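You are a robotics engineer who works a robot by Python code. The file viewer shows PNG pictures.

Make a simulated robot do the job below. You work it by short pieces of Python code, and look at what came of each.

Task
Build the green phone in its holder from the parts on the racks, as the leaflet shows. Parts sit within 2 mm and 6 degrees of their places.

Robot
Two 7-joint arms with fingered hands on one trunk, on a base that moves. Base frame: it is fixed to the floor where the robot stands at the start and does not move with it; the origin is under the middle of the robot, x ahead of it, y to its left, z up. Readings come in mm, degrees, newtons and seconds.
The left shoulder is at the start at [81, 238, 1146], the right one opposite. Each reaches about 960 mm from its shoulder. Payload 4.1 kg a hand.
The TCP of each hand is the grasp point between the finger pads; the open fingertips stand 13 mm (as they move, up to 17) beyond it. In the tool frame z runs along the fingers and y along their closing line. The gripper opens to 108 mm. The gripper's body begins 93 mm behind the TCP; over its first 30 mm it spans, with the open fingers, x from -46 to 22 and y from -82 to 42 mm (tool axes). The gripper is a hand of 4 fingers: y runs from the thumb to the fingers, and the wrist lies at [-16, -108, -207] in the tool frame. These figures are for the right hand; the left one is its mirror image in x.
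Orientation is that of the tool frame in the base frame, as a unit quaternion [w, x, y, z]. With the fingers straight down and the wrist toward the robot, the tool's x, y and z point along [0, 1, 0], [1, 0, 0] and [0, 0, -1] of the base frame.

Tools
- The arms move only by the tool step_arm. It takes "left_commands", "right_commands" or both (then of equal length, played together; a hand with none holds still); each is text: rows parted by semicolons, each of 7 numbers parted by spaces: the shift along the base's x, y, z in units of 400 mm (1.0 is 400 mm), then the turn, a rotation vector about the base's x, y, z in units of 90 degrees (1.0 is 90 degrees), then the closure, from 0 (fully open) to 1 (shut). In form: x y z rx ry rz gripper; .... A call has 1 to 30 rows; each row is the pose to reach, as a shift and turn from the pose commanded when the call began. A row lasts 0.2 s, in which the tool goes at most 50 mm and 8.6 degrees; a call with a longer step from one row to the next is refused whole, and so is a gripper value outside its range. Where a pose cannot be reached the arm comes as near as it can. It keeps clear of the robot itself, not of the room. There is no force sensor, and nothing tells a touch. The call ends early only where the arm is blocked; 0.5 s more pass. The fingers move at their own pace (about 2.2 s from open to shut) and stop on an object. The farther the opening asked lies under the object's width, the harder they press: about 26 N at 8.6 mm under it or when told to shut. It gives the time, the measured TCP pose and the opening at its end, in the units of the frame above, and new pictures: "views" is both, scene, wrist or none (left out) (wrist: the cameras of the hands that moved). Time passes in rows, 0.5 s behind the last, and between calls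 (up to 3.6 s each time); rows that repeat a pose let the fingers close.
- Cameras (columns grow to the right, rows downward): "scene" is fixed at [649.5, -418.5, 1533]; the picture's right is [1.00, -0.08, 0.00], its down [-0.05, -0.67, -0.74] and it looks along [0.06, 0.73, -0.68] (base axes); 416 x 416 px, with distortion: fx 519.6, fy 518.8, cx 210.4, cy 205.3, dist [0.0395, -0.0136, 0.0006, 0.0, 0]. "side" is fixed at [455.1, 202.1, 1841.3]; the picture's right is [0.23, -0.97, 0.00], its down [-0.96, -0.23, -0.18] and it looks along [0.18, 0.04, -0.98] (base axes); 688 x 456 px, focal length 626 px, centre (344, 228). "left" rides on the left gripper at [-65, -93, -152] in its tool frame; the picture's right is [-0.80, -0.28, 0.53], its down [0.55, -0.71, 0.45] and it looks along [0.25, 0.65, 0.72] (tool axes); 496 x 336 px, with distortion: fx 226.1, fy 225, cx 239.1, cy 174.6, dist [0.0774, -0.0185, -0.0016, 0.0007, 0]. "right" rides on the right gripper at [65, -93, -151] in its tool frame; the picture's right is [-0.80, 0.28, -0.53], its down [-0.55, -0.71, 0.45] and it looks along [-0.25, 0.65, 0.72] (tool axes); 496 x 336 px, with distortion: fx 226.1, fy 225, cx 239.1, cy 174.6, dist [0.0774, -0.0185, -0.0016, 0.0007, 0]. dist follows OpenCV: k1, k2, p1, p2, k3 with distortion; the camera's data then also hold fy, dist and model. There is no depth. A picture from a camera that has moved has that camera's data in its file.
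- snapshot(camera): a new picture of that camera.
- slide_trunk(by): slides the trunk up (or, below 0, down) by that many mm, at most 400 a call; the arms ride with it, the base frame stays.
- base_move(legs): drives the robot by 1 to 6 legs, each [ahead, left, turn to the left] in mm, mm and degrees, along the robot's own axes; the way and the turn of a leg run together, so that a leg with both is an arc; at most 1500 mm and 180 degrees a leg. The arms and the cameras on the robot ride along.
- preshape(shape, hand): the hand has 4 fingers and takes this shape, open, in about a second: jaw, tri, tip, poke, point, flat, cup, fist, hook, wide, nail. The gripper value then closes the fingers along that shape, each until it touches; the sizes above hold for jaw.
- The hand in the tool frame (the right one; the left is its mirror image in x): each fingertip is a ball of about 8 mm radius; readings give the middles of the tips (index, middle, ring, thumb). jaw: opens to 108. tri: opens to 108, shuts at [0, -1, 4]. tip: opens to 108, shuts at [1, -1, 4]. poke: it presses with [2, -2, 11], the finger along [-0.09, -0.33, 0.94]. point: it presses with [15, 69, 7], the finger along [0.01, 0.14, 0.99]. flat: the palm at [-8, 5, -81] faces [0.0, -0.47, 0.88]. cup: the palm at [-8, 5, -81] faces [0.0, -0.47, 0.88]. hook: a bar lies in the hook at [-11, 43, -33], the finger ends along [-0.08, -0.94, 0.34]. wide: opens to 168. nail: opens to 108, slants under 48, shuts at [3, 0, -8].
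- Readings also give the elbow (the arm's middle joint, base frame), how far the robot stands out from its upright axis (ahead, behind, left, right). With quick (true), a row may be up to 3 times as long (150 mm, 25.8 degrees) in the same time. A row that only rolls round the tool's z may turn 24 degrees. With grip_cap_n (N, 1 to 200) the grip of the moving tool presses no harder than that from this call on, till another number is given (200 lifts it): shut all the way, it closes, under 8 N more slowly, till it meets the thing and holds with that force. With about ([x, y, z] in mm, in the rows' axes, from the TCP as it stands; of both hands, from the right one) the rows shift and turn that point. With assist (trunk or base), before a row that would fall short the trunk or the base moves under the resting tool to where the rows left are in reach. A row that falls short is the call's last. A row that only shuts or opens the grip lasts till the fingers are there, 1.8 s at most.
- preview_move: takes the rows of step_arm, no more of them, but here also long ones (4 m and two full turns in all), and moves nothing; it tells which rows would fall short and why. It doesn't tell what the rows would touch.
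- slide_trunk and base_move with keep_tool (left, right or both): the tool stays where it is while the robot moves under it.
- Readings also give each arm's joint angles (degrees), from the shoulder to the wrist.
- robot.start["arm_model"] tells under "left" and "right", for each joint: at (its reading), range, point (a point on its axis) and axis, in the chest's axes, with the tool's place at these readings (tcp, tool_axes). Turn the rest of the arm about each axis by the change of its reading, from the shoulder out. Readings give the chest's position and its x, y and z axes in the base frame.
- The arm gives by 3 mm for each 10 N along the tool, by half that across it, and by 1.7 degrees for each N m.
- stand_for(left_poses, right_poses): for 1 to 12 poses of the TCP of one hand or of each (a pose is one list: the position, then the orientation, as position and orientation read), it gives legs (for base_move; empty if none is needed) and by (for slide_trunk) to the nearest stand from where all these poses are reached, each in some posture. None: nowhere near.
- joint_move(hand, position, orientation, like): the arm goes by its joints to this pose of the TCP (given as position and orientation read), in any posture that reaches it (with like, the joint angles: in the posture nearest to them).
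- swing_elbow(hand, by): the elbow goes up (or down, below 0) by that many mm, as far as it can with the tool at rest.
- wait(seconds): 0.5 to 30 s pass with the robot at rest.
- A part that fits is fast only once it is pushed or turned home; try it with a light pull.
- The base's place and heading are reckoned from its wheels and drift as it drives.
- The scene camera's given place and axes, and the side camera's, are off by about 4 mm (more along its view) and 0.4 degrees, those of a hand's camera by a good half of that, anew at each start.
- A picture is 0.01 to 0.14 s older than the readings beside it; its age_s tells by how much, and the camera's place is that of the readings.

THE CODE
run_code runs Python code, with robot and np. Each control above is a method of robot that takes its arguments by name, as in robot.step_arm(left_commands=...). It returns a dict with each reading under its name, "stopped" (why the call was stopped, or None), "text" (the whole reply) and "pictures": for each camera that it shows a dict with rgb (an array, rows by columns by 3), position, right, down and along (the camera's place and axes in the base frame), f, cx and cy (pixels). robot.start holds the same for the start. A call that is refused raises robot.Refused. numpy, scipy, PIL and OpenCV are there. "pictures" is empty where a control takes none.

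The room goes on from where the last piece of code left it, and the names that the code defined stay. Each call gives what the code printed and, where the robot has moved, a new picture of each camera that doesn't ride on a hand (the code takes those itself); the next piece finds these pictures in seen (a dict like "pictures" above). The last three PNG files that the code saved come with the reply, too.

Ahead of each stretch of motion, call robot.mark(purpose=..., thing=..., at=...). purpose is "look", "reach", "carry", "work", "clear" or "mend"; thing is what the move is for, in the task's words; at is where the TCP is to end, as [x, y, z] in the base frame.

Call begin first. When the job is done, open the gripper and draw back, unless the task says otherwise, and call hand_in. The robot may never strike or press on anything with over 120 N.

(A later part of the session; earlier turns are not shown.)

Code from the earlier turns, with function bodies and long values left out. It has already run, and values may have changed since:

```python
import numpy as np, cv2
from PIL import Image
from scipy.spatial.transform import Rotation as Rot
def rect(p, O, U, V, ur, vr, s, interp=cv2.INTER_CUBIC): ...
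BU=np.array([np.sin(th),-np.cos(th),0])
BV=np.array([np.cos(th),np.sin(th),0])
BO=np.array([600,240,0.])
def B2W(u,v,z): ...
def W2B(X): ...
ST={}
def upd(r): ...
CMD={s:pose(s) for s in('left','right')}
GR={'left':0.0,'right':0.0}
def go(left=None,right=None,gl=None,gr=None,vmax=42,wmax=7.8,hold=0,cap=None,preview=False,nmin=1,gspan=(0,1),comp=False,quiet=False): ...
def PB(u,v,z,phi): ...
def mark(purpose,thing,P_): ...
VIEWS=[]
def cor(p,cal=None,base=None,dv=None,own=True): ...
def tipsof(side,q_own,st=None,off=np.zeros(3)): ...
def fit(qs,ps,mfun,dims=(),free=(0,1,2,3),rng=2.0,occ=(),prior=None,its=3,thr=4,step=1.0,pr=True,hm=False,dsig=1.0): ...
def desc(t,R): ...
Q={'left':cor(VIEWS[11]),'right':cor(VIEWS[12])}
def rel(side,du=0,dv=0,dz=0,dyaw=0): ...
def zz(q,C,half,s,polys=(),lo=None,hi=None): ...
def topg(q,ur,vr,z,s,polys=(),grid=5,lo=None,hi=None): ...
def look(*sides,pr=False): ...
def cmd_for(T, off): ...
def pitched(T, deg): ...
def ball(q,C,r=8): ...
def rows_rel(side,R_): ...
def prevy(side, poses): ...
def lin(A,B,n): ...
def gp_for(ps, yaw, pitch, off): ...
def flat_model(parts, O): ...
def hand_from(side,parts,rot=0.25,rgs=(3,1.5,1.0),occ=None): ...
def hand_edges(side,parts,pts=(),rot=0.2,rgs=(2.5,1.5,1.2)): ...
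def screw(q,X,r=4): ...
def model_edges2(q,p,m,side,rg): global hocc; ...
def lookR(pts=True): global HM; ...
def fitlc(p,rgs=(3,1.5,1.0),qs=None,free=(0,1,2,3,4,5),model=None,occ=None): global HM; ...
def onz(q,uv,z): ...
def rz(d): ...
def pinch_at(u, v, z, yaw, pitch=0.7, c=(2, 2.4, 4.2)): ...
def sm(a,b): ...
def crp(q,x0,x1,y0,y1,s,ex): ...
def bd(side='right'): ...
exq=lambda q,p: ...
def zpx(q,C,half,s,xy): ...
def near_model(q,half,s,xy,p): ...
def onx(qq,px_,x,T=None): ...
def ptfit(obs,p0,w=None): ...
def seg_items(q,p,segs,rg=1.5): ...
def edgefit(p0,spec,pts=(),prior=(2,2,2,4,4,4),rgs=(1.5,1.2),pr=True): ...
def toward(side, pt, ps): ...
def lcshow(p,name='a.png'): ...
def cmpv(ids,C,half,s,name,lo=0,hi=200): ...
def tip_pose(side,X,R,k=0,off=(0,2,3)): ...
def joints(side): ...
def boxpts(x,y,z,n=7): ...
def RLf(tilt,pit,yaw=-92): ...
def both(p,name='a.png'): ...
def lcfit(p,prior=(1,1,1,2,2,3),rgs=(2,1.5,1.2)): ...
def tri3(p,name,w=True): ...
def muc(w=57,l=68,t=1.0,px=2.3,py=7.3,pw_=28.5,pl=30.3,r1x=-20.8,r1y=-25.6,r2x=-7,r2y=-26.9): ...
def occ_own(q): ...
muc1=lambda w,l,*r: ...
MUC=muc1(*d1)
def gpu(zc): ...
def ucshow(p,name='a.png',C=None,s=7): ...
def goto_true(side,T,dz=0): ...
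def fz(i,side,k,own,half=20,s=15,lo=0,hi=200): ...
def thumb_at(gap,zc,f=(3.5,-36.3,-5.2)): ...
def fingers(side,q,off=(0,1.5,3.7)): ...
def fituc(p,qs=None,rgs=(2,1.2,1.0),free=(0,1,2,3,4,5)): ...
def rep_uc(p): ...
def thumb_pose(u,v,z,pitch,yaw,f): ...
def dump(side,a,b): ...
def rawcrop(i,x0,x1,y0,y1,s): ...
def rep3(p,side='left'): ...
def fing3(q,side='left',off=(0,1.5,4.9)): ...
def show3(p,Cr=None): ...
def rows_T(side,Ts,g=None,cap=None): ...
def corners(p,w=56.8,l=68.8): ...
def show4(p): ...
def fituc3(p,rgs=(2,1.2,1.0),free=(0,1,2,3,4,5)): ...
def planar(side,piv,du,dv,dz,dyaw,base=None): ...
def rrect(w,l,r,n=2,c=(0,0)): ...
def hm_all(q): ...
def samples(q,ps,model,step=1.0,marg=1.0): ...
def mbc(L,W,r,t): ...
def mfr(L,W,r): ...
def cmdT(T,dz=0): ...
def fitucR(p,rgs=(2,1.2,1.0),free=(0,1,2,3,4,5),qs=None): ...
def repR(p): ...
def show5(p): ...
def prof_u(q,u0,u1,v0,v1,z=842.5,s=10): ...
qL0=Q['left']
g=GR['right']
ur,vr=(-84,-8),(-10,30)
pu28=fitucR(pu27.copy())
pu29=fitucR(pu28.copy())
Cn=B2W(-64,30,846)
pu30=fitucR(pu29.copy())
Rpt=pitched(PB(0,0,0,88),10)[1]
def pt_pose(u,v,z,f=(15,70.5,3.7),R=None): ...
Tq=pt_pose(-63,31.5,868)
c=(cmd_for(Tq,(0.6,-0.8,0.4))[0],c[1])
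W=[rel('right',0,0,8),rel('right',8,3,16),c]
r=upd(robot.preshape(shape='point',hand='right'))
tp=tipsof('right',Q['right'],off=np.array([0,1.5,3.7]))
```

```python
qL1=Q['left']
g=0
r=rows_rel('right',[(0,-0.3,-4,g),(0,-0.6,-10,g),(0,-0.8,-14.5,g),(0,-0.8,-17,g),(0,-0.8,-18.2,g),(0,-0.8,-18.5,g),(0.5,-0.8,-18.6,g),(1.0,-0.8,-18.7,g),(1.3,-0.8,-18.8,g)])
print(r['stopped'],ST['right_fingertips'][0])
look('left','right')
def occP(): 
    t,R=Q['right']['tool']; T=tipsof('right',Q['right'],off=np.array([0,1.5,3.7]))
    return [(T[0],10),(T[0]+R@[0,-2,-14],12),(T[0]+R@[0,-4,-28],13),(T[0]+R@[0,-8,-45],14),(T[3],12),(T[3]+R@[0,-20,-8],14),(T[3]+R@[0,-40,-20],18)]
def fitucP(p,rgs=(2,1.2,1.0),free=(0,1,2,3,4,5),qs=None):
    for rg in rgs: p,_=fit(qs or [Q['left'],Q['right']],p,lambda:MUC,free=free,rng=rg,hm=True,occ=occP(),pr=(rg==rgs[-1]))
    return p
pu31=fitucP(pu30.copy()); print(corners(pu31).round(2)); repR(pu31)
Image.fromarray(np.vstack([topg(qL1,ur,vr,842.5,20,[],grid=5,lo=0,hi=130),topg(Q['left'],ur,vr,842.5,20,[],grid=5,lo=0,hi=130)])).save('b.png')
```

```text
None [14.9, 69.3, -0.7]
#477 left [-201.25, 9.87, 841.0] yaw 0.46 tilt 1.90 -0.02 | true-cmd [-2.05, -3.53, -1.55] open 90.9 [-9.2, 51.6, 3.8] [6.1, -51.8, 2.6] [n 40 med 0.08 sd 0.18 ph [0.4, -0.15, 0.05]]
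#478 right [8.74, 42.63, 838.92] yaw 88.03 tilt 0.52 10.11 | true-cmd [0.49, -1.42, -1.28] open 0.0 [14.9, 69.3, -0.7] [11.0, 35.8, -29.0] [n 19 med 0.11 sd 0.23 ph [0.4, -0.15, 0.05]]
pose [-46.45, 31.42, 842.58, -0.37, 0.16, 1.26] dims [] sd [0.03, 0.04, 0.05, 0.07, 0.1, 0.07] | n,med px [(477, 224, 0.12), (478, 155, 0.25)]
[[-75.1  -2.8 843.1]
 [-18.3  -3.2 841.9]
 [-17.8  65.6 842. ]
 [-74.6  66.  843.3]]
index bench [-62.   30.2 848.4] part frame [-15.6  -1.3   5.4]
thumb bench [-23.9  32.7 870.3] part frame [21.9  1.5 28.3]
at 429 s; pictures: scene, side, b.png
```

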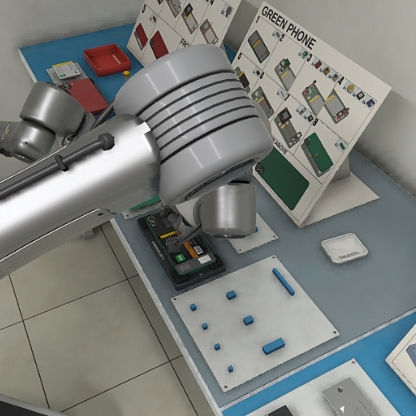

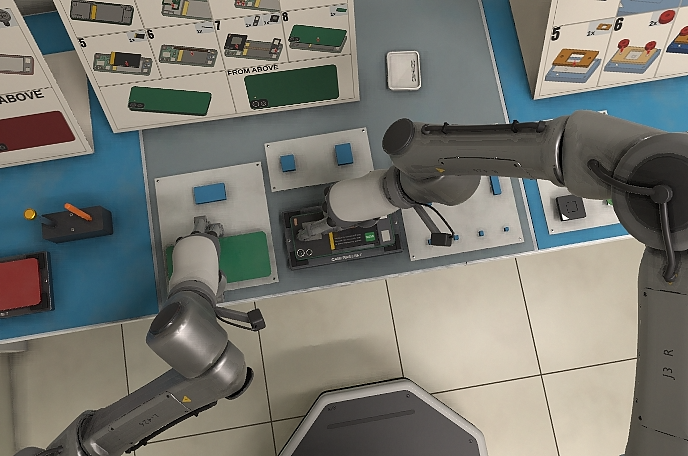

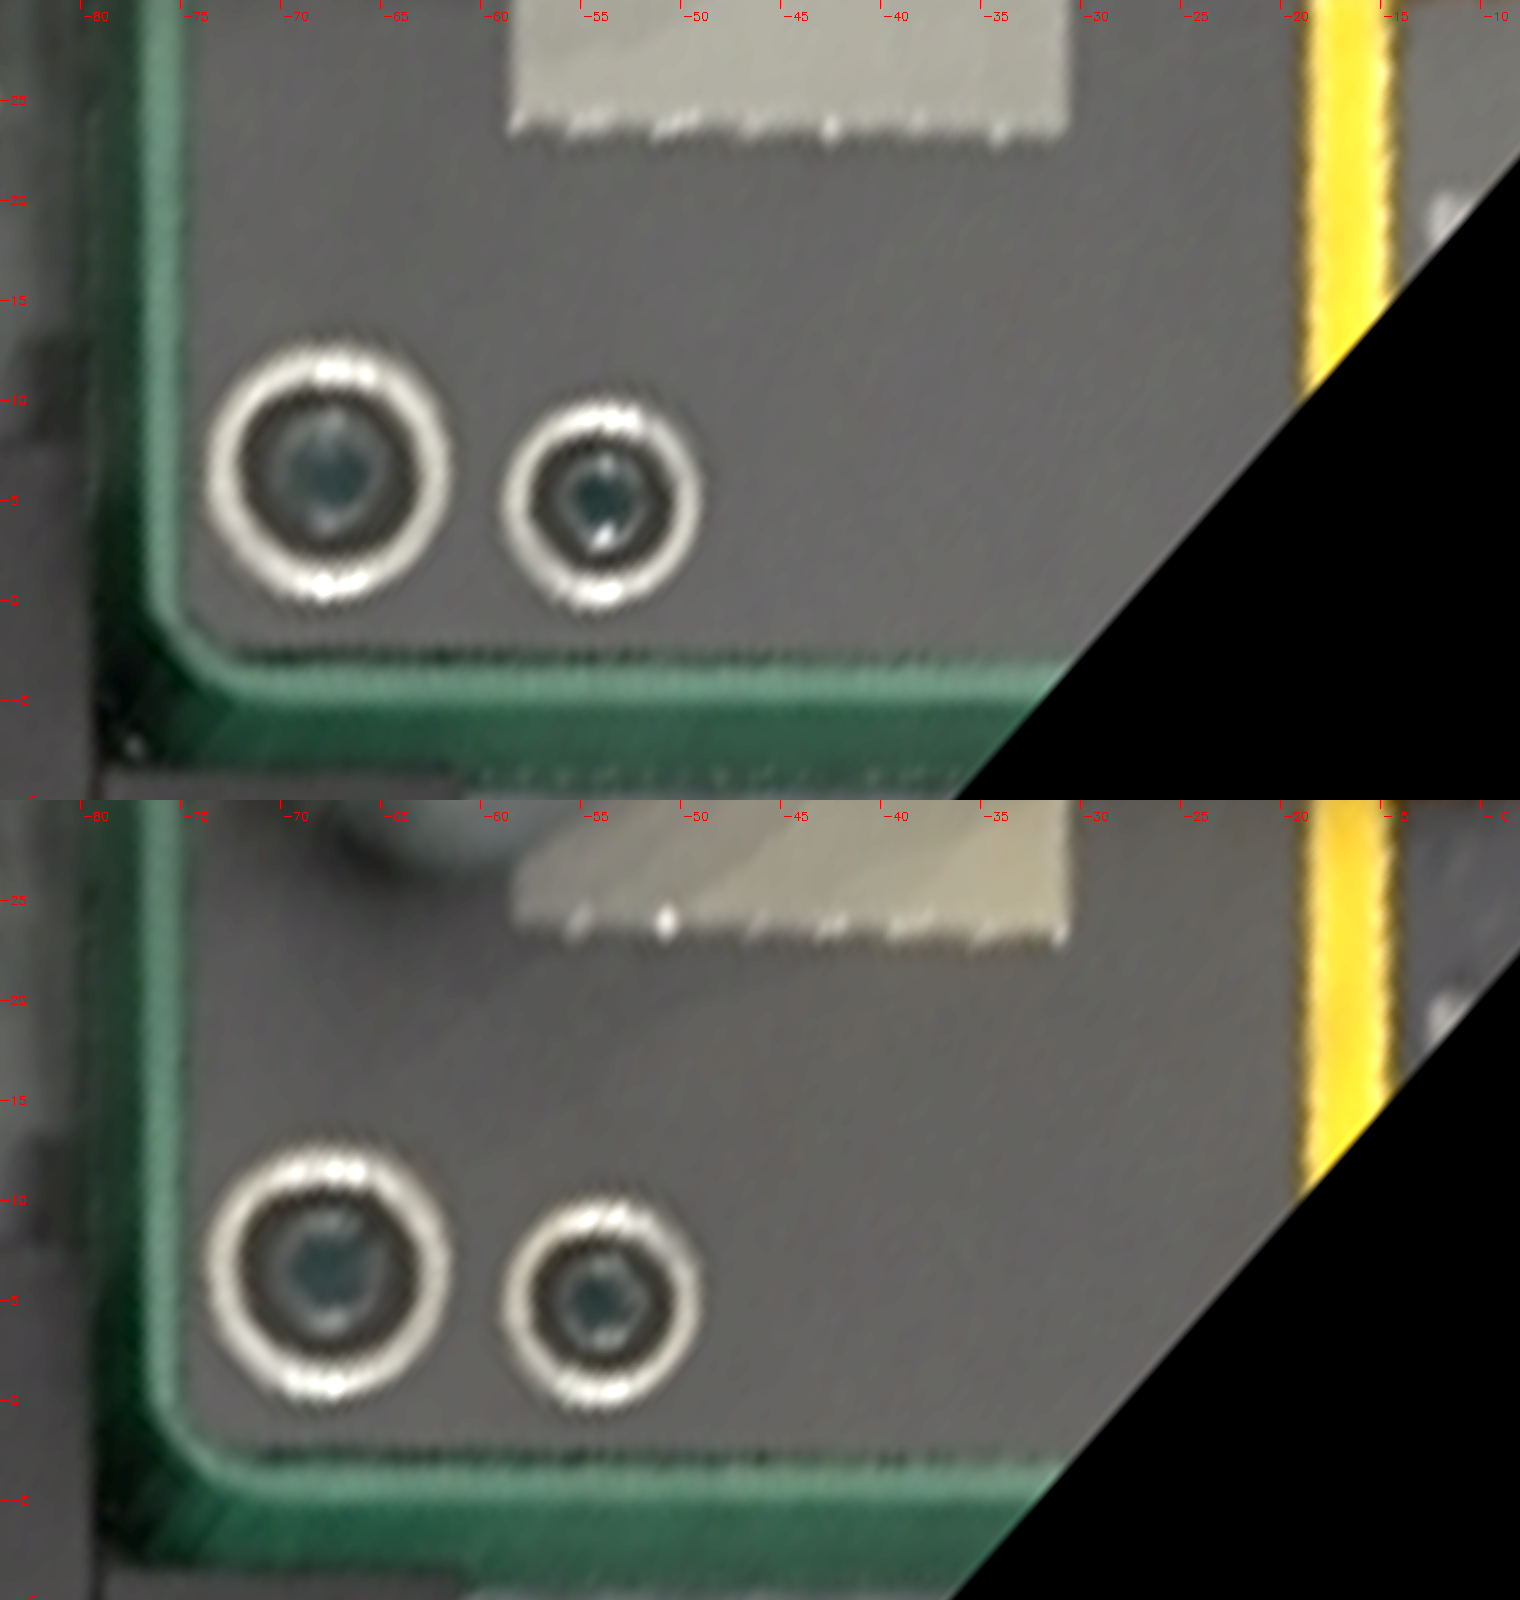

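```python
r=rows_rel('right',[(0,0.2,-1.2,g),(0,0.4,-2.2,g),(0,0.4,-2.4,g),(0.7,0.4,-2.4,g),(1.4,0.4,-2.4,g),(1.8,0.4,-2.4,g)])
print(r['stopped'],ST['right_fingertips'][0])
look('left','right')
pu32=fitucP(pu31.copy()); print(corners(pu32).round(2)); repR(pu32)
Image.fromarray(np.vstack([topg(qL1,ur,vr,842.5,20,[],grid=5,lo=0,hi=130),topg(Q['left'],ur,vr,842.5,20,[],grid=5,lo=0,hi=130)])).save('b.png')
Image.fromarray(np.hstack([zz(cor(VIEWS[i]),Cn,(40,36),10,[],lo=10,hi=130) for i in (477,Q['left']['id'])])).save('a.png')
```

```text
None [14.6, 68.9, -0.4]
#479 left [-201.31, 9.69, 841.31] yaw 0.45 tilt 1.88 -0.03 | true-cmd [-2.11, -3.71, -1.24] open 90.9 [-9.2, 51.6, 3.8] [6.1, -51.8, 2.6] [n 40 med 0.07 sd 0.18 ph [0.4, -0.15, 0.05]]
#480 right [10.27, 42.51, 837.95] yaw 88.02 tilt 0.42 10.44 | true-cmd [0.21, -1.93, 0.15] open 0.0 [14.6, 68.9, -0.4] [11.0, 35.8, -29.0] [n 17 med 0.06 sd 0.28 ph [0.4, -0.15, 0.05]]
pose [-46.47, 31.43, 842.7, -0.29, 0.39, 1.22] dims [] sd [0.03, 0.04, 0.05, 0.07, 0.1, 0.07] | n,med px [(479, 229, 0.13), (480, 150, 0.25)]
[[-75.   -2.8 843.1]
 [-18.2  -3.1 841.9]
 [-17.9  65.7 842.3]
 [-74.7  66.  843.5]]
index bench [-60.   30.3 847.5] part frame [-13.7  -1.1   4.5]
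thumb bench [-22.2  32.6 869.6] part frame [23.7  1.5 27.4]
at 431 s; pictures: scene, side, b.png, a.png
```

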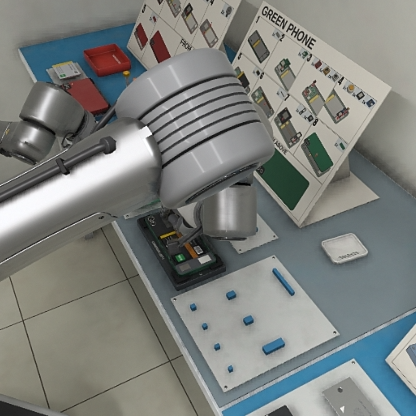

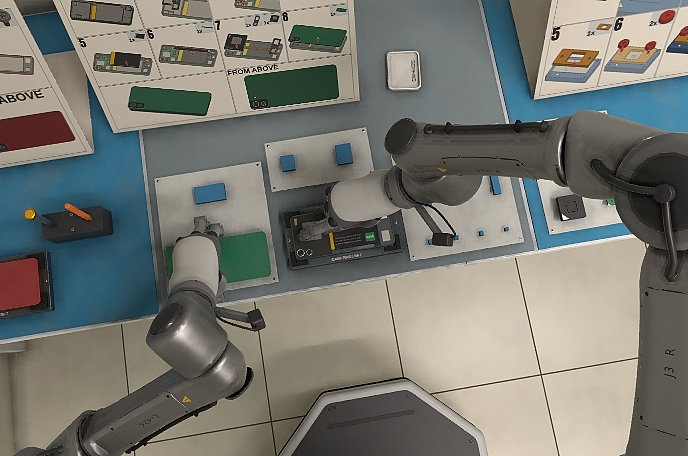

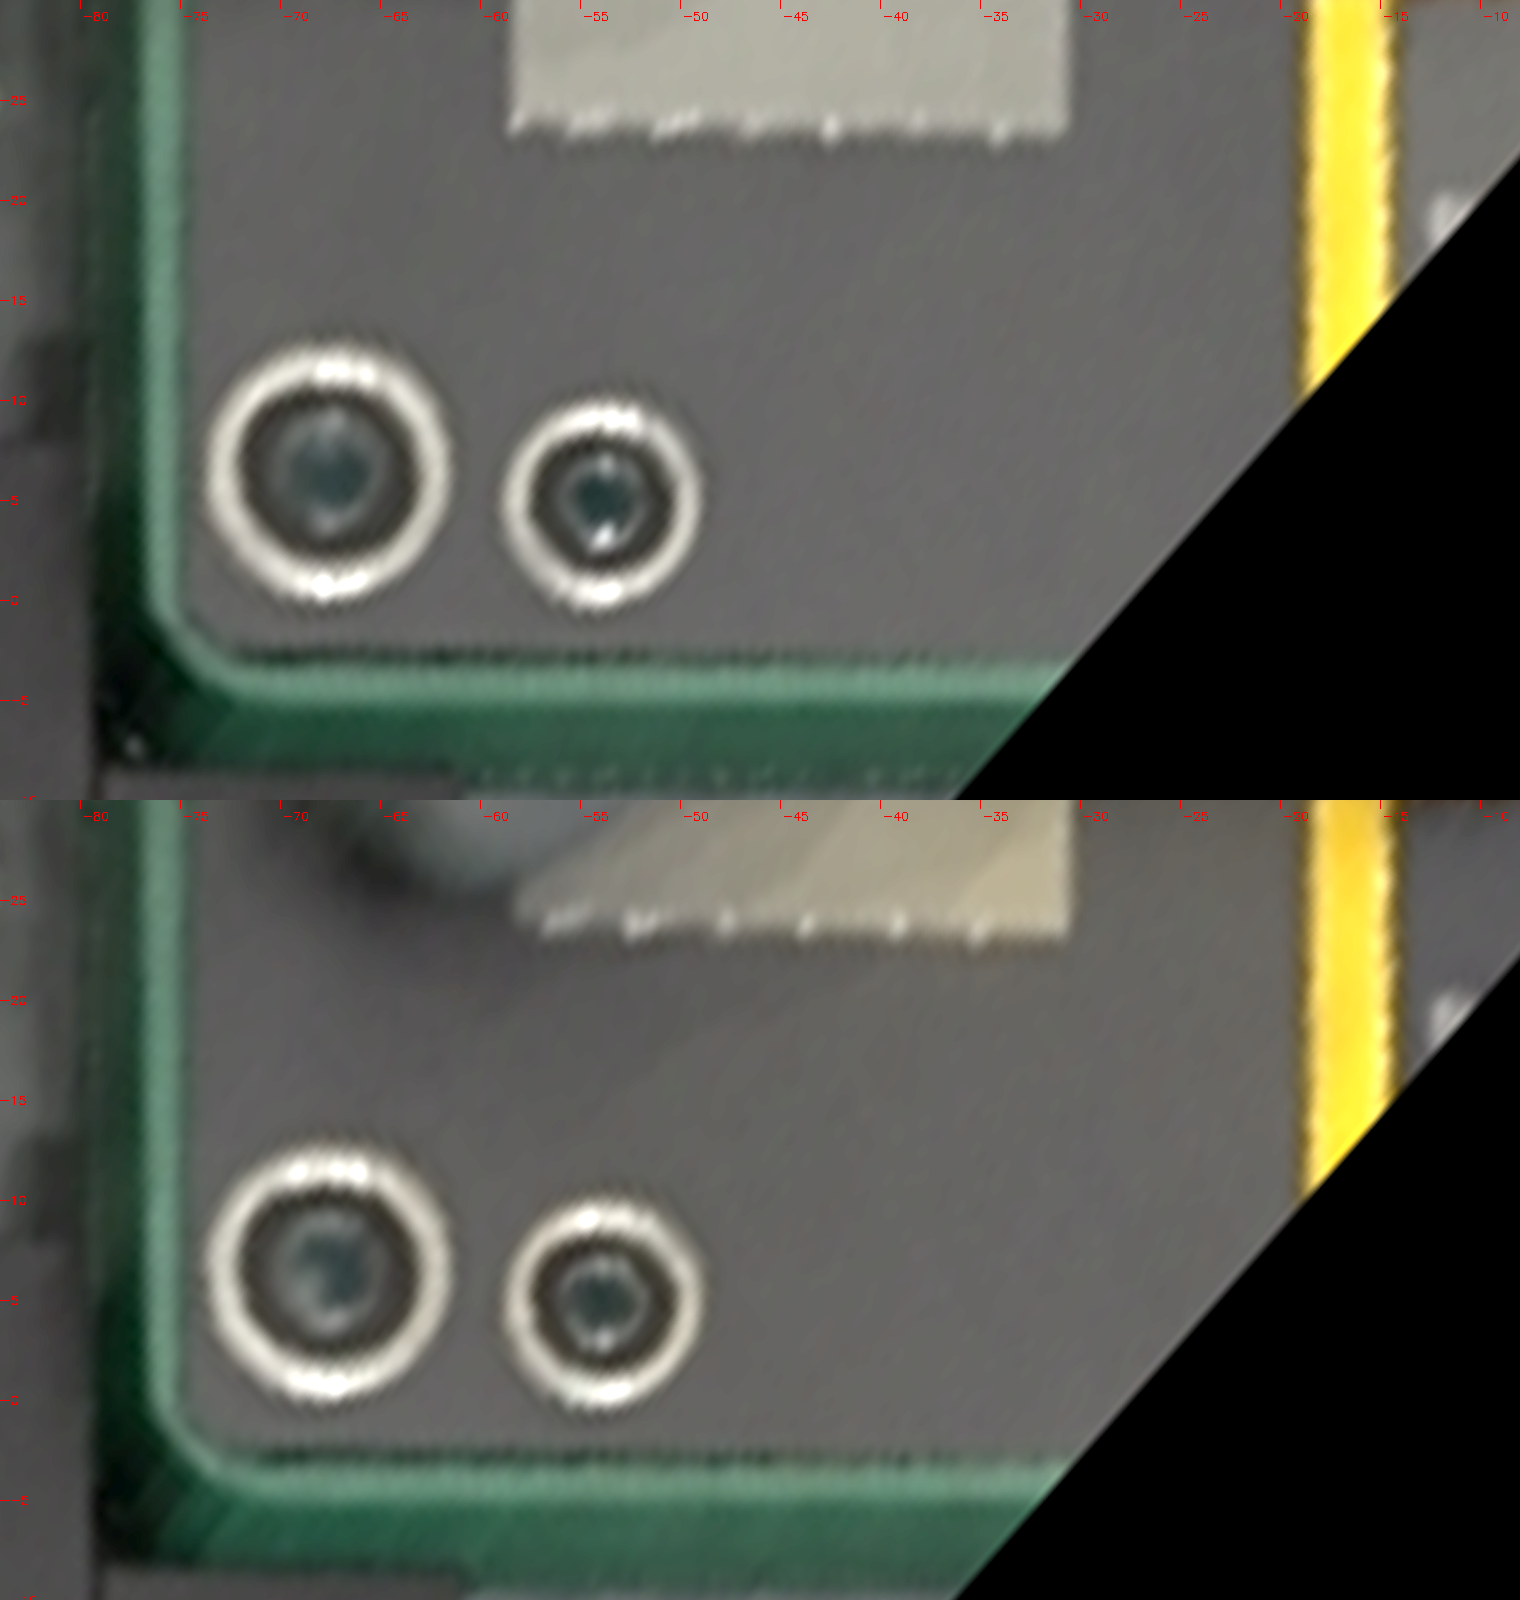

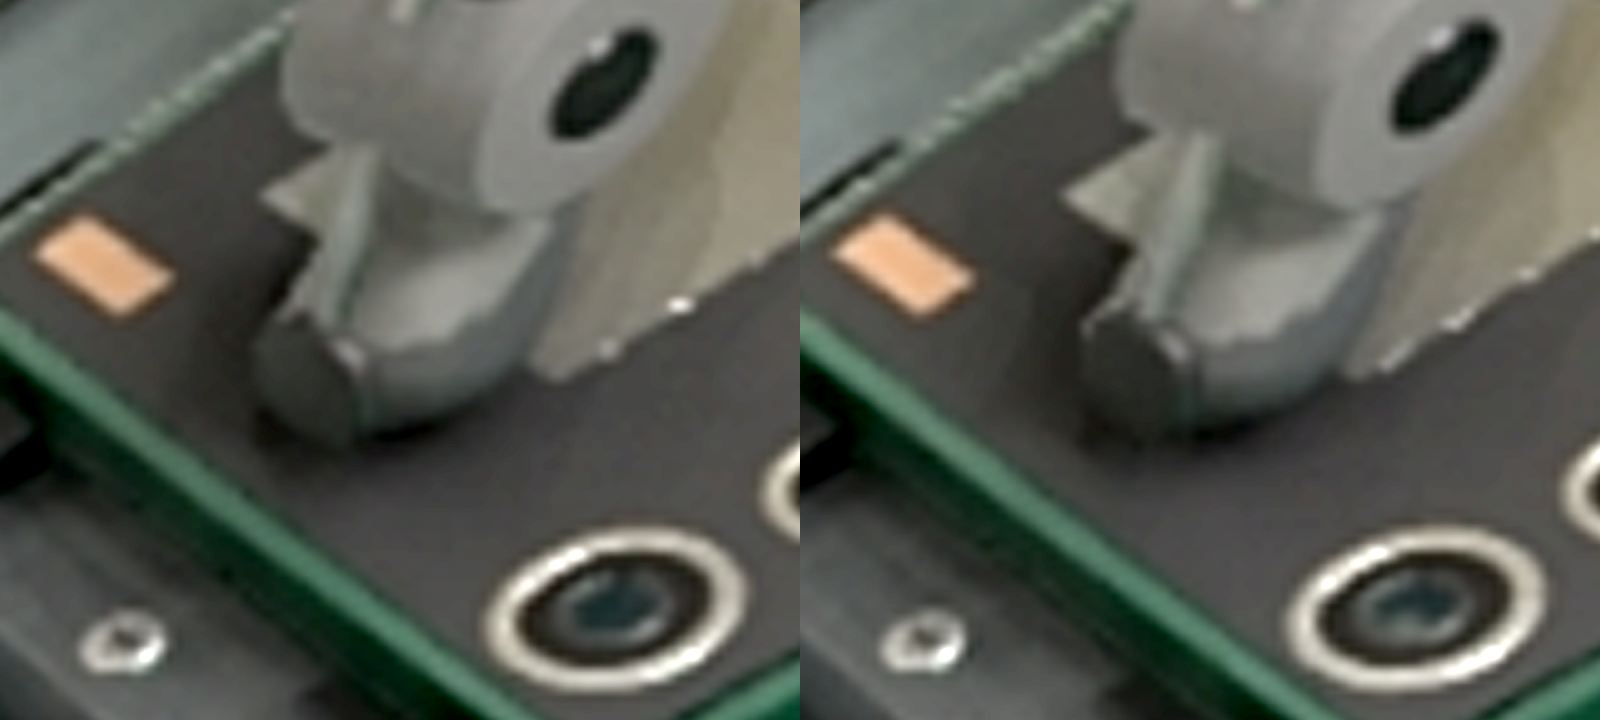

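```python
def about(side,pt,deg,base=None):   # pitch about a point, on top of a commanded pose
    p,R=base or CMD[side]; t,Rt=Q[side]['tool']; D=Rot.from_rotvec(-Rt[:,0]*np.radians(deg)).as_matrix()
    return (p+D@(t-pt)-(t-pt),D@R)
tip=tipsof('right',Q['right'],off=np.array([0,1.5,1.7]))[0]
def W_(deg,du,dv,dz):
    p,R=about('right',tip,deg); return (p+du*BU+dv*BV+[0,0,dz],R)
W=[W_(0,0,0,5),W_(7,-2,0.5,8),W_(15,-4,1,7),W_(15,-4,1,3.0)]
go(right=W,preview=True)
r=go(right=W,nmin=6,quiet=True); print(r['stopped'],ST['right_fingertips'])
look('left','right')
tp=tipsof('right',Q['right'],off=np.array([0,1.5,1.7])); print(W2B(tp[0]).round(1),W2B(tp[1]).round(1),W2B(tp[3]).round(1))
Image.fromarray(np.hstack([zz(Q['left'],Cn,(48,40),10,[(ball(Q['left'],tp[0]),(0,255,0))],lo=10,hi=130),zz(Q['right'],Cn,(48,40),10,[(ball(Q['right'],tp[0]),(0,255,0))],lo=10,hi=130)])).save('a.png')
```

```text
5 rows every row is in reach
right fingertips at the last pose, as now bent (base frame): [[603.0, 311.0, 852.0], [662.0, 232.0, 875.0], [678.0, 234.0, 880.0], [623.0, 273.0, 864.0]]
None [[15.4, 68.5, -0.2], [-11.4, -8.3, -61.2], [-27.6, -9.9, -66.8], [11.0, 35.8, -29.0]]
#481 left [-200.98, 9.72, 841.42] yaw 0.42 tilt 1.87 -0.05 | true-cmd [-1.78, -3.68, -1.13] open 90.9 [-9.2, 51.6, 3.8] [6.1, -51.8, 2.6] [n 39 med 0.07 sd 0.18 ph [0.4, -0.15, 0.05]]
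#482 right [-0.81, 43.36, 822.64] yaw 88.19 tilt 0.82 24.66 | true-cmd [-1.52, -2.29, -0.58] open 0.0 [15.4, 68.5, -0.2] [11.0, 35.8, -29.0] [n 14 med 0.08 sd 0.51 ph [0.4, -0.15, 0.05]]
[-65.5  30.  850.5] [ 30.6  53.7 873.9] [-23.6  33.1 863. ]
at 433 s; pictures: scene, side, a.png
```

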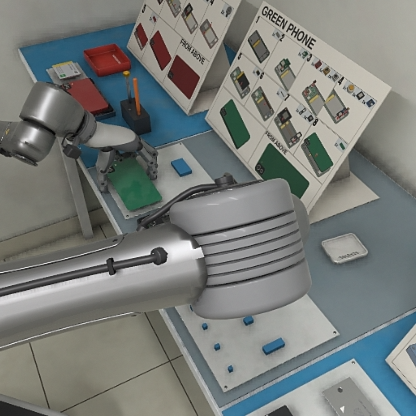

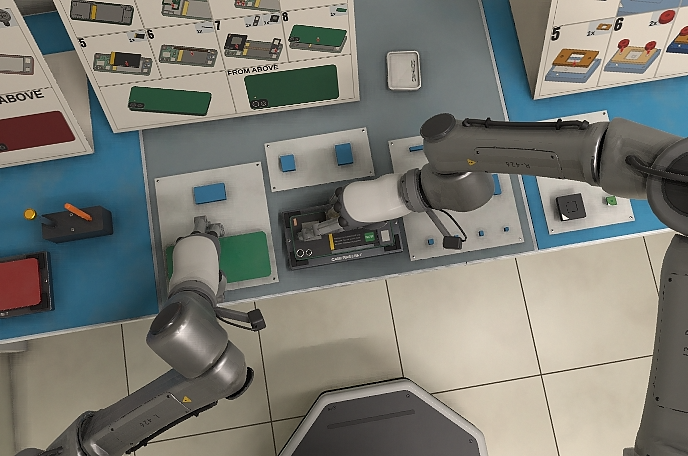

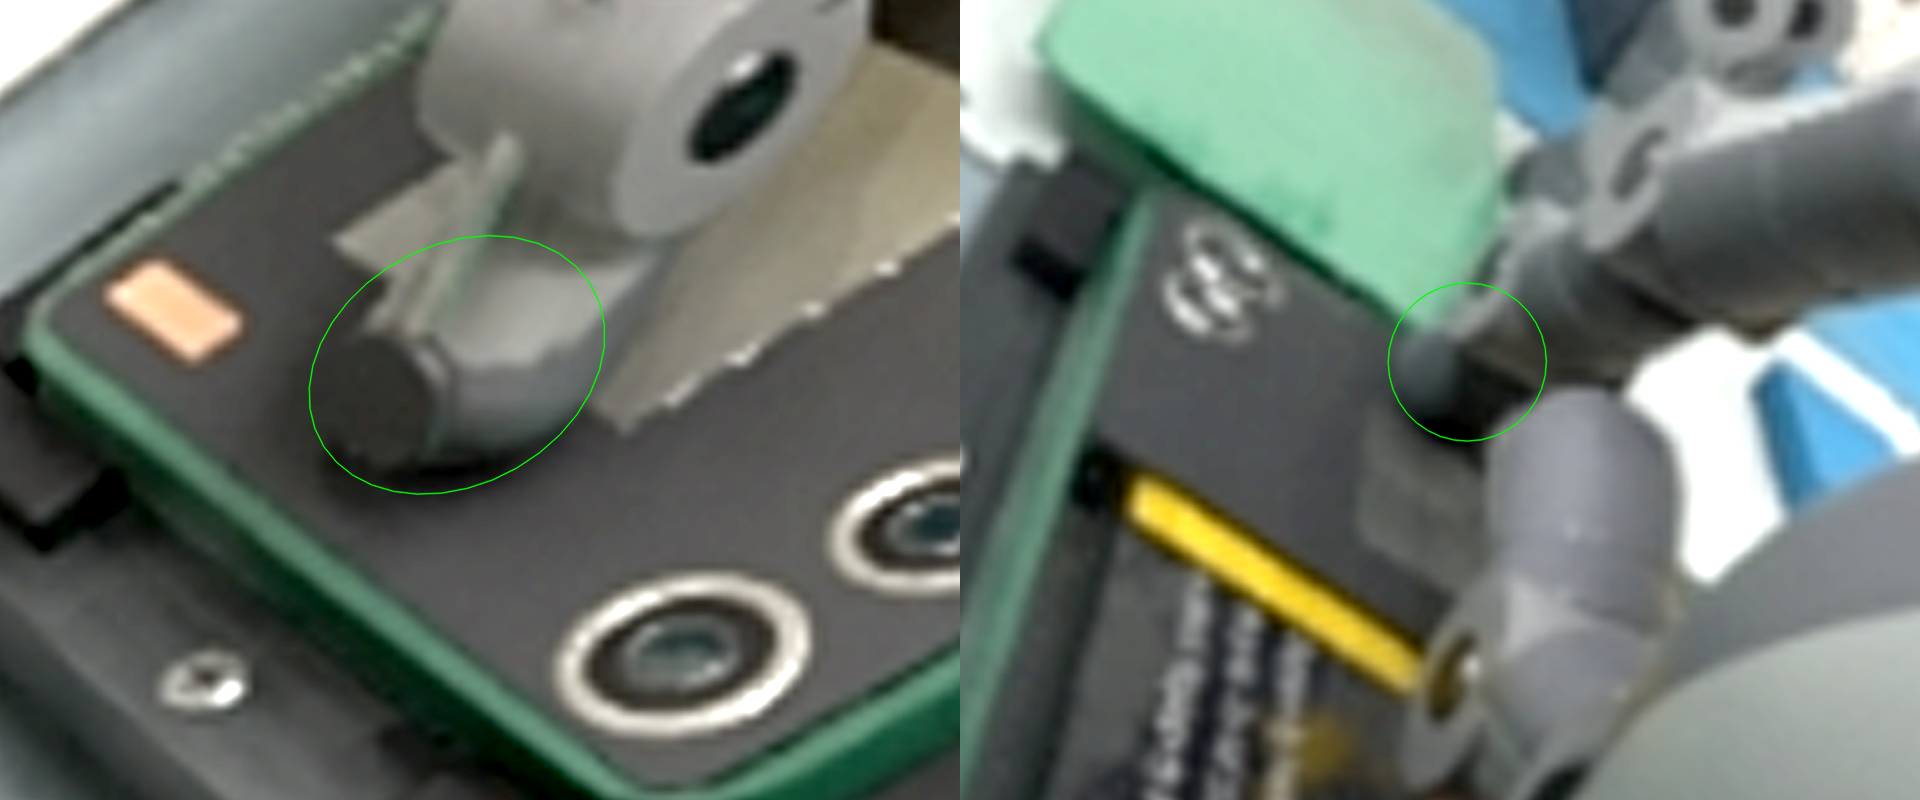

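```python
qL2=Q['left']
r=rows_rel('right',[(0,0.5,-1.5,g),(0.2,1,-3.0,g),(0.5,1,-3.8,g),(1.1,1,-4.0,g),(1.8,1,-4.1,g),(2.3,1,-4.2,g)])
print(r['stopped'],ST['right_fingertips'][0])
look('left','right')
tp=tipsof('right',Q['right'],off=np.array([0,1.5,1.7])); print(W2B(tp[0]).round(1))
pu33=fitucP(pu32.copy()); print(corners(pu33).round(2))
Image.fromarray(np.vstack([topg(qL2,ur,vr,842.5,20,[],grid=5,lo=0,hi=130),topg(Q['left'],ur,vr,842.5,20,[],grid=5,lo=0,hi=130)])).save('b.png')
Image.fromarray(np.hstack([zz(q_,Cn,(48,40),10,[],lo=10,hi=130) for q_ in (qL2,Q['left'])])).save('a.png')
```

```text
None [14.9, 70.4, -1.4]
#483 left [-201.37, 9.57, 841.59] yaw 0.45 tilt 1.83 0.00 | true-cmd [-2.17, -3.83, -0.96] open 90.9 [-9.2, 51.6, 3.8] [6.1, -51.8, 2.6] [n 42 med 0.08 sd 0.12 ph [0.4, -0.15, 0.05]]
#484 right [-0.13, 44.18, 820.56] yaw 88.19 tilt 0.90 24.92 | true-cmd [-3.14, -2.47, 1.54] open 0.0 [14.9, 70.4, -1.4] [11.3, 35.3, -29.9] [n 16 med 0.07 sd 0.40 ph [0.4, -0.15, 0.05]]
[-65.9  31.4 850.6]
pose [-47.85, 30.75, 844.19, -0.1, 0.61, 1.85] dims [] sd [0.03, 0.04, 0.05, 0.08, 0.1, 0.07] | n,med px [(483, 217, 0.19), (484, 128, 0.31)]
[[-76.3  -3.6 844.7]
 [-19.5  -3.7 842.9]
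 [-19.4  65.1 843.6]
 [-76.2  65.2 845.5]]
at 434 s; pictures: scene, side, b.png, a.png
```

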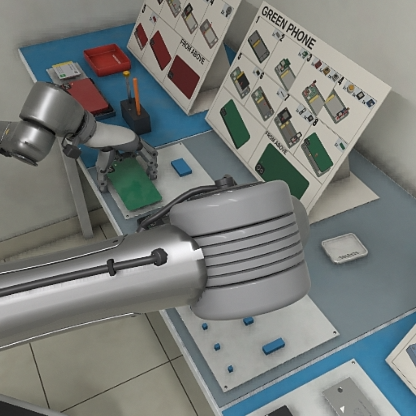

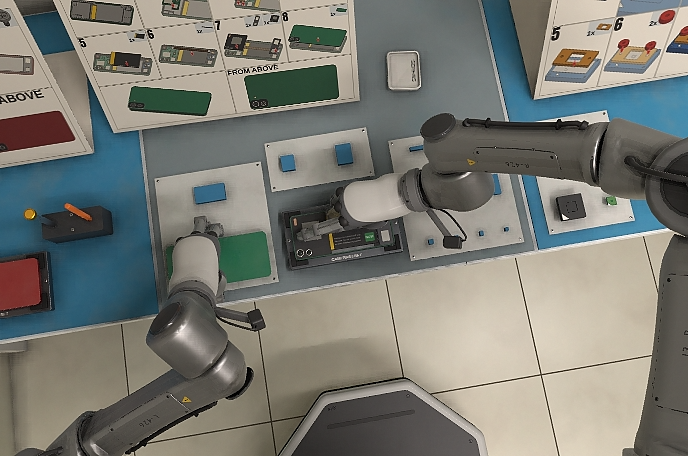

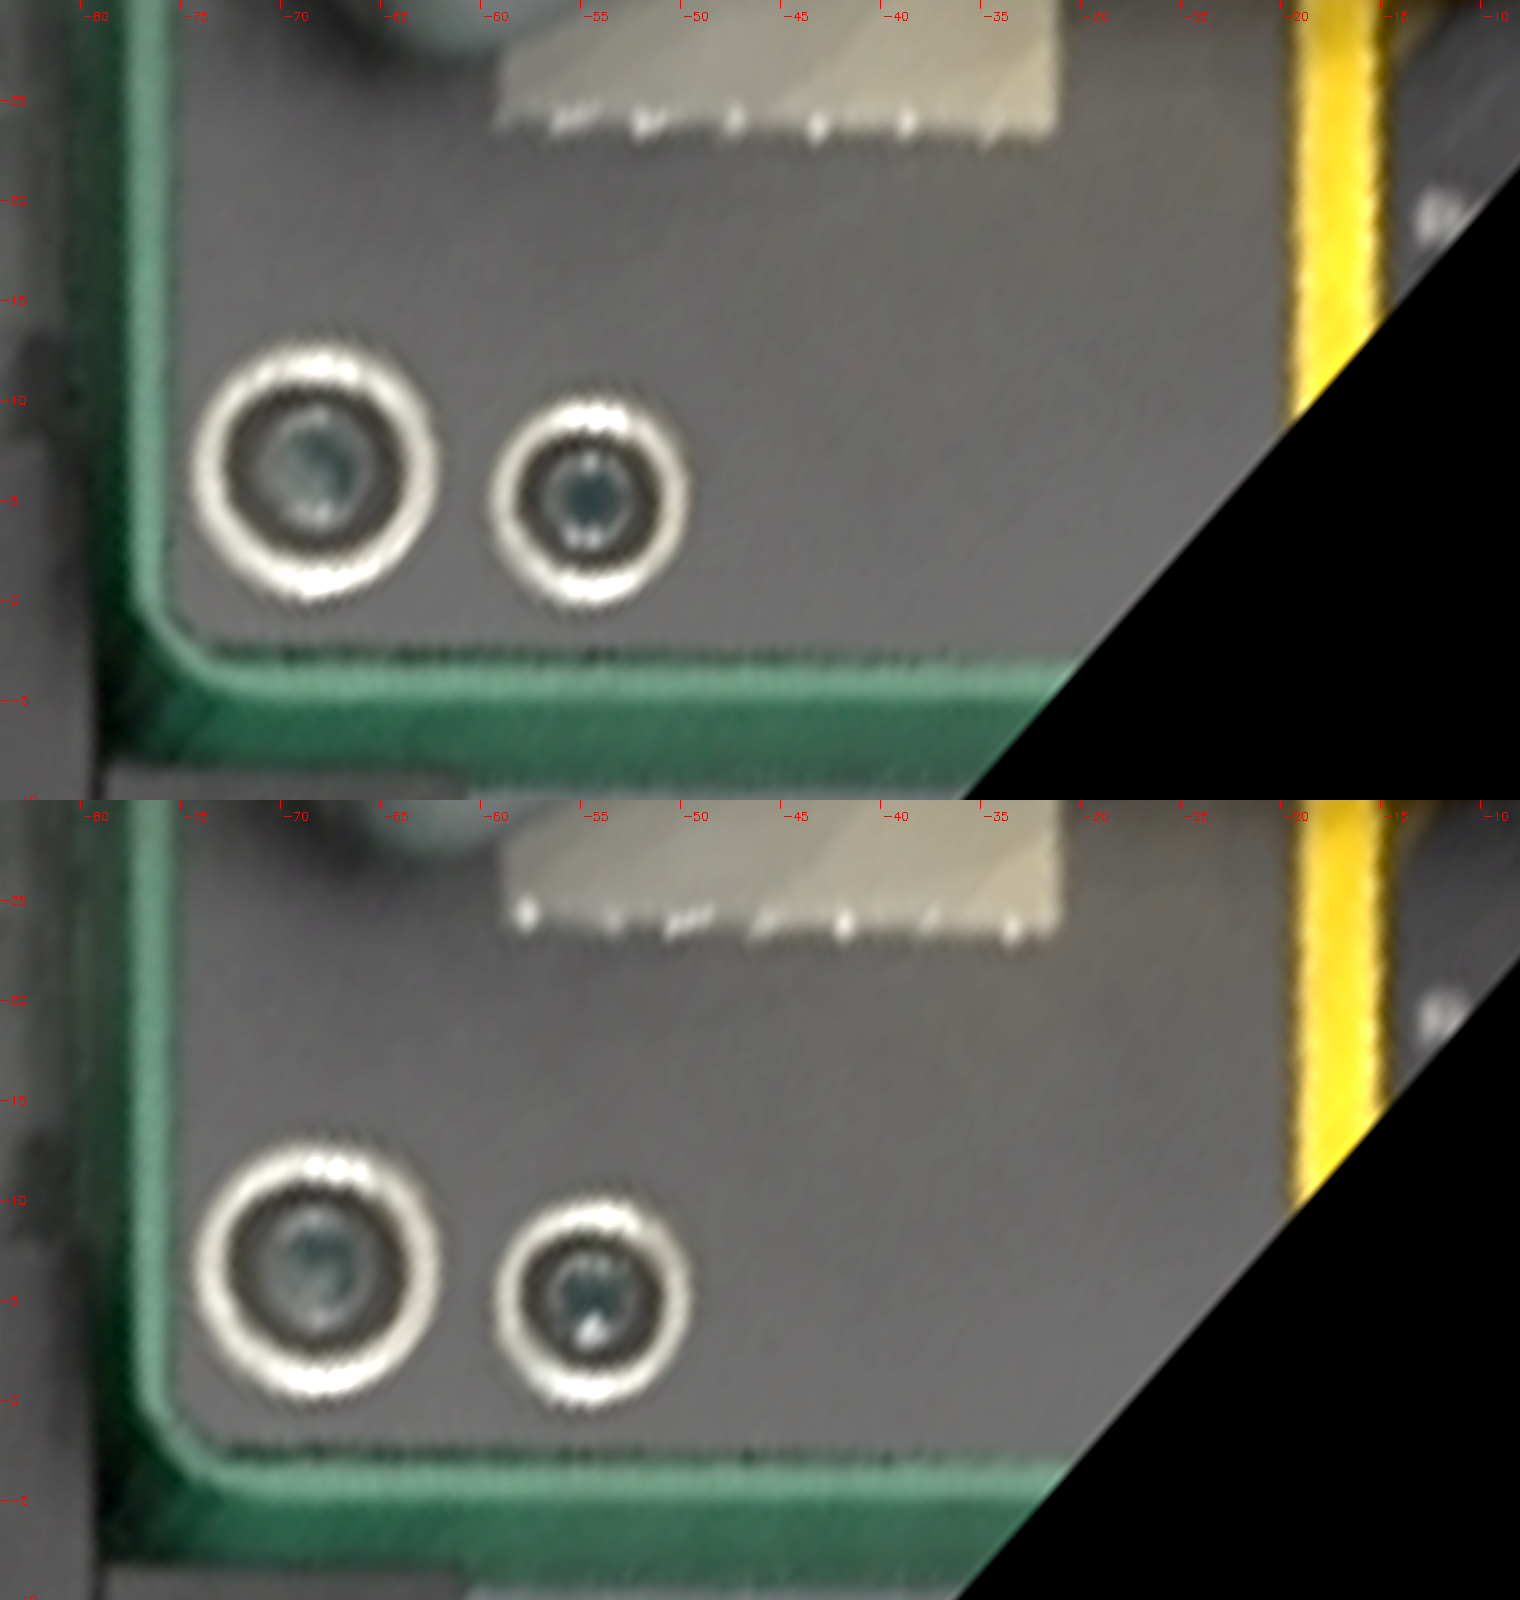

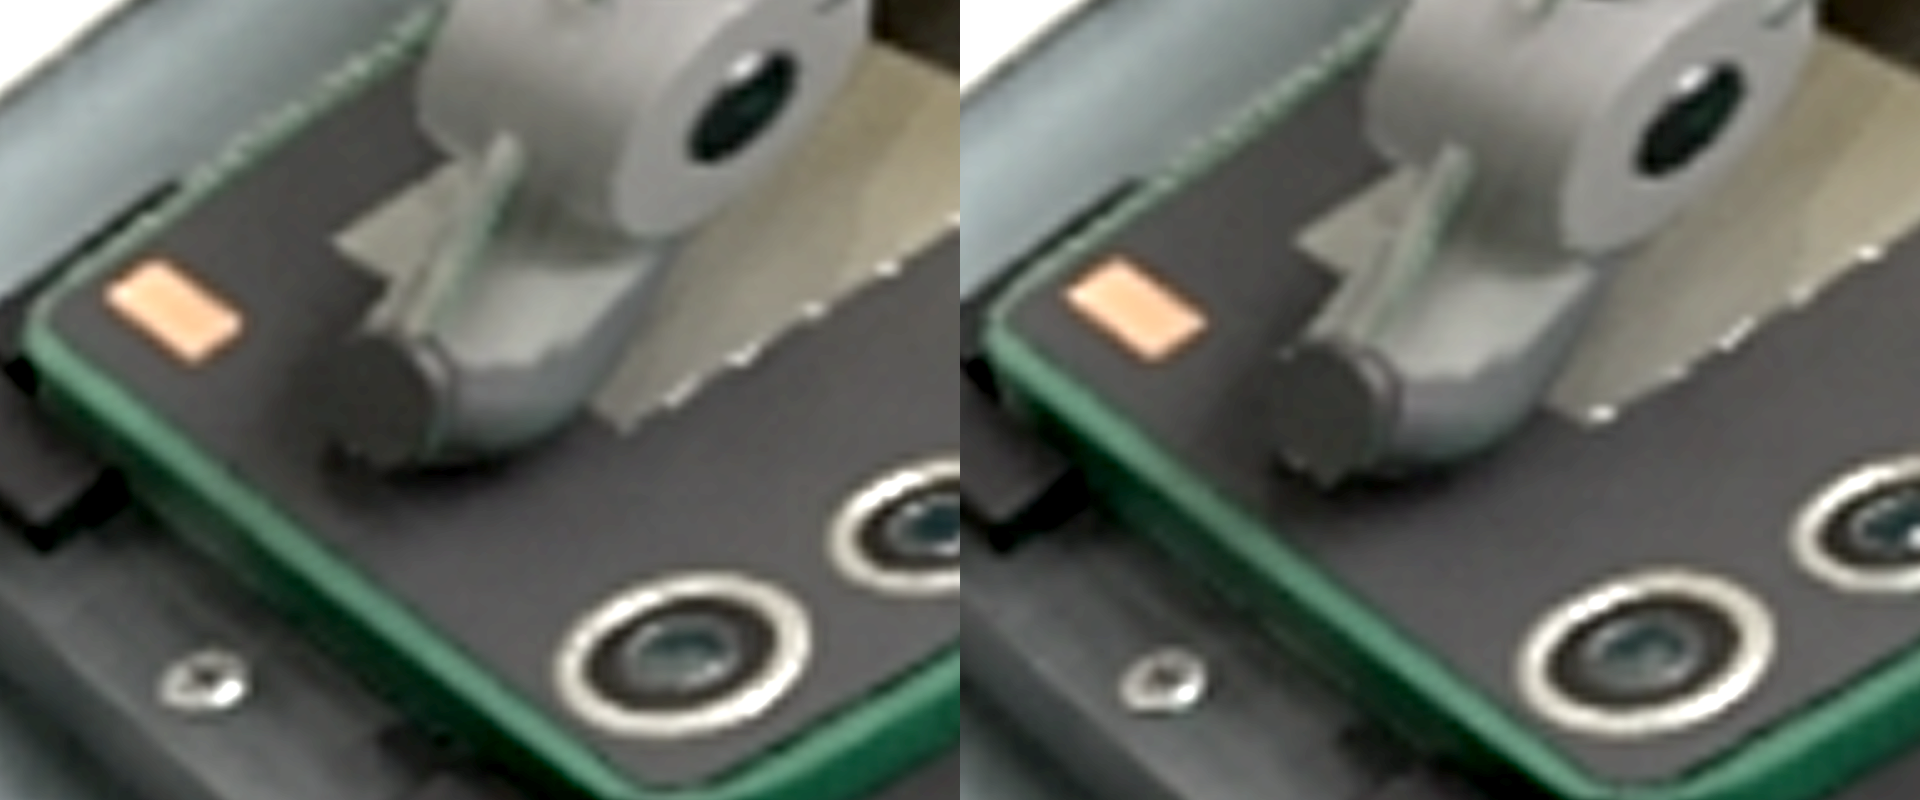

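```python
r=rows_rel('right',[(0.8,0,0,g),(1.6,0,0,g),(2.2,0,0,g)])
print(r['stopped'],ST['right_fingertips'][0])
look('left','right')
tp=tipsof('right',Q['right'],off=np.array([0,1.5,1.7])); print(W2B(tp[0]).round(1))
Image.fromarray(np.vstack([topg(qL1,ur,vr,842.5,20,[],grid=5,lo=0,hi=130),topg(Q['left'],ur,vr,842.5,20,[],grid=5,lo=0,hi=130)])).save('b.png')
def track(q):
    # apparent places (at z 842.5) of the left rim strip, the big ring and the tape's right edge
    x,I=prof_u(q,-79,-73,14,22,s=10); w=np.clip(I[:,1]-I[:,1].max()*0.72,0,None); rimu=(x*w).sum()/w.sum()
    im=rect(q,BO+[0,0,842.5],BU,BV,(-75,-60),(-1.5,14.5),10).astype(float).mean(2); im=np.clip(im-(im.max()*0.62),0,None)>0
    ys,xs=np.nonzero(im); A=np.c_[xs,ys,np.ones(len(xs))]; s=np.linalg.lstsq(A,xs**2+ys**2,rcond=None)[0]
    x2,I2=prof_u(q,-17,-11,18,24,s=10); gI=-np.gradient(I2[:,0]); w=np.clip(gI-gI.max()*0.5,0,None)
    return dict(rim=round(rimu,2),ring_u=round(-75+(s[0]/2+0.5)/10,2),ring_v=round(14.5-(s[1]/2+0.5)/10,2),tape=round((x2*w).sum()/w.sum(),2))
for i in (463,465,471,473,475,479,481,483,Q['left']['id']): 
    d=track(cor(VIEWS[i])); print(i,d,round(d['ring_u']-d['rim'],2))
```

```text
None [15.2, 69.3, -1.0]
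#485 left [-201.4, 9.47, 841.6] yaw 0.44 tilt 1.84 -0.02 | true-cmd [-2.2, -3.93, -0.95] open 90.9 [-9.2, 51.6, 3.8] [6.1, -51.8, 2.6] [n 43 med 0.06 sd 0.11 ph [0.4, -0.15, 0.05]]
#486 right [0.86, 44.43, 820.12] yaw 88.12 tilt 0.81 24.80 | true-cmd [-4.35, -2.22, 1.1] open 0.0 [15.2, 69.3, -1.0] [11.3, 35.3, -29.9] [n 16 med 0.16 sd 0.51 ph [0.4, -0.15, 0.05]]
[-64.2  31.3 849.2]
463 {'rim': np.float64(-75.98), 'ring_u': np.float64(-67.64), 'ring_v': np.float64(6.45), 'tape': np.float64(-14.56)} 8.34
465 {'rim': np.float64(-75.89), 'ring_u': np.float64(-67.56), 'ring_v': np.float64(6.46), 'tape': np.float64(-14.38)} 8.33
471 {'rim': np.float64(-75.81), 'ring_u': np.float64(-67.54), 'ring_v': np.float64(6.49), 'tape': np.float64(-14.33)} 8.27
473 {'rim': np.float64(-75.65), 'ring_u': np.float64(-67.3), 'ring_v': np.float64(6.45), 'tape': np.float64(-14.17)} 8.35
475 {'rim': np.float64(-75.85), 'ring_u': np.float64(-67.54), 'ring_v': np.float64(6.17), 'tape': np.float64(-14.61)} 8.31
479 {'rim': np.float64(-75.83), 'ring_u': np.float64(-67.39), 'ring_v': np.float64(6.2), 'tape': np.float64(-14.54)} 8.44
481 {'rim': np.float64(-76.54), 'ring_u': np.float64(-68.14), 'ring_v': np.float64(6.31), 'tape': np.float64(-15.23)} 8.4
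483 {'rim': np.float64(-76.39), 'ring_u': np.float64(-68.06), 'ring_v': np.float64(6.33), 'tape': np.float64(-15.1)} 8.33
485 {'rim': np.float64(-75.72), 'ring_u': np.float64(-67.37), 'ring_v': np.float64(6.57), 'tape': np.float64(-14.4)} 8.35
at 435 s; pictures: scene, side, b.png
```

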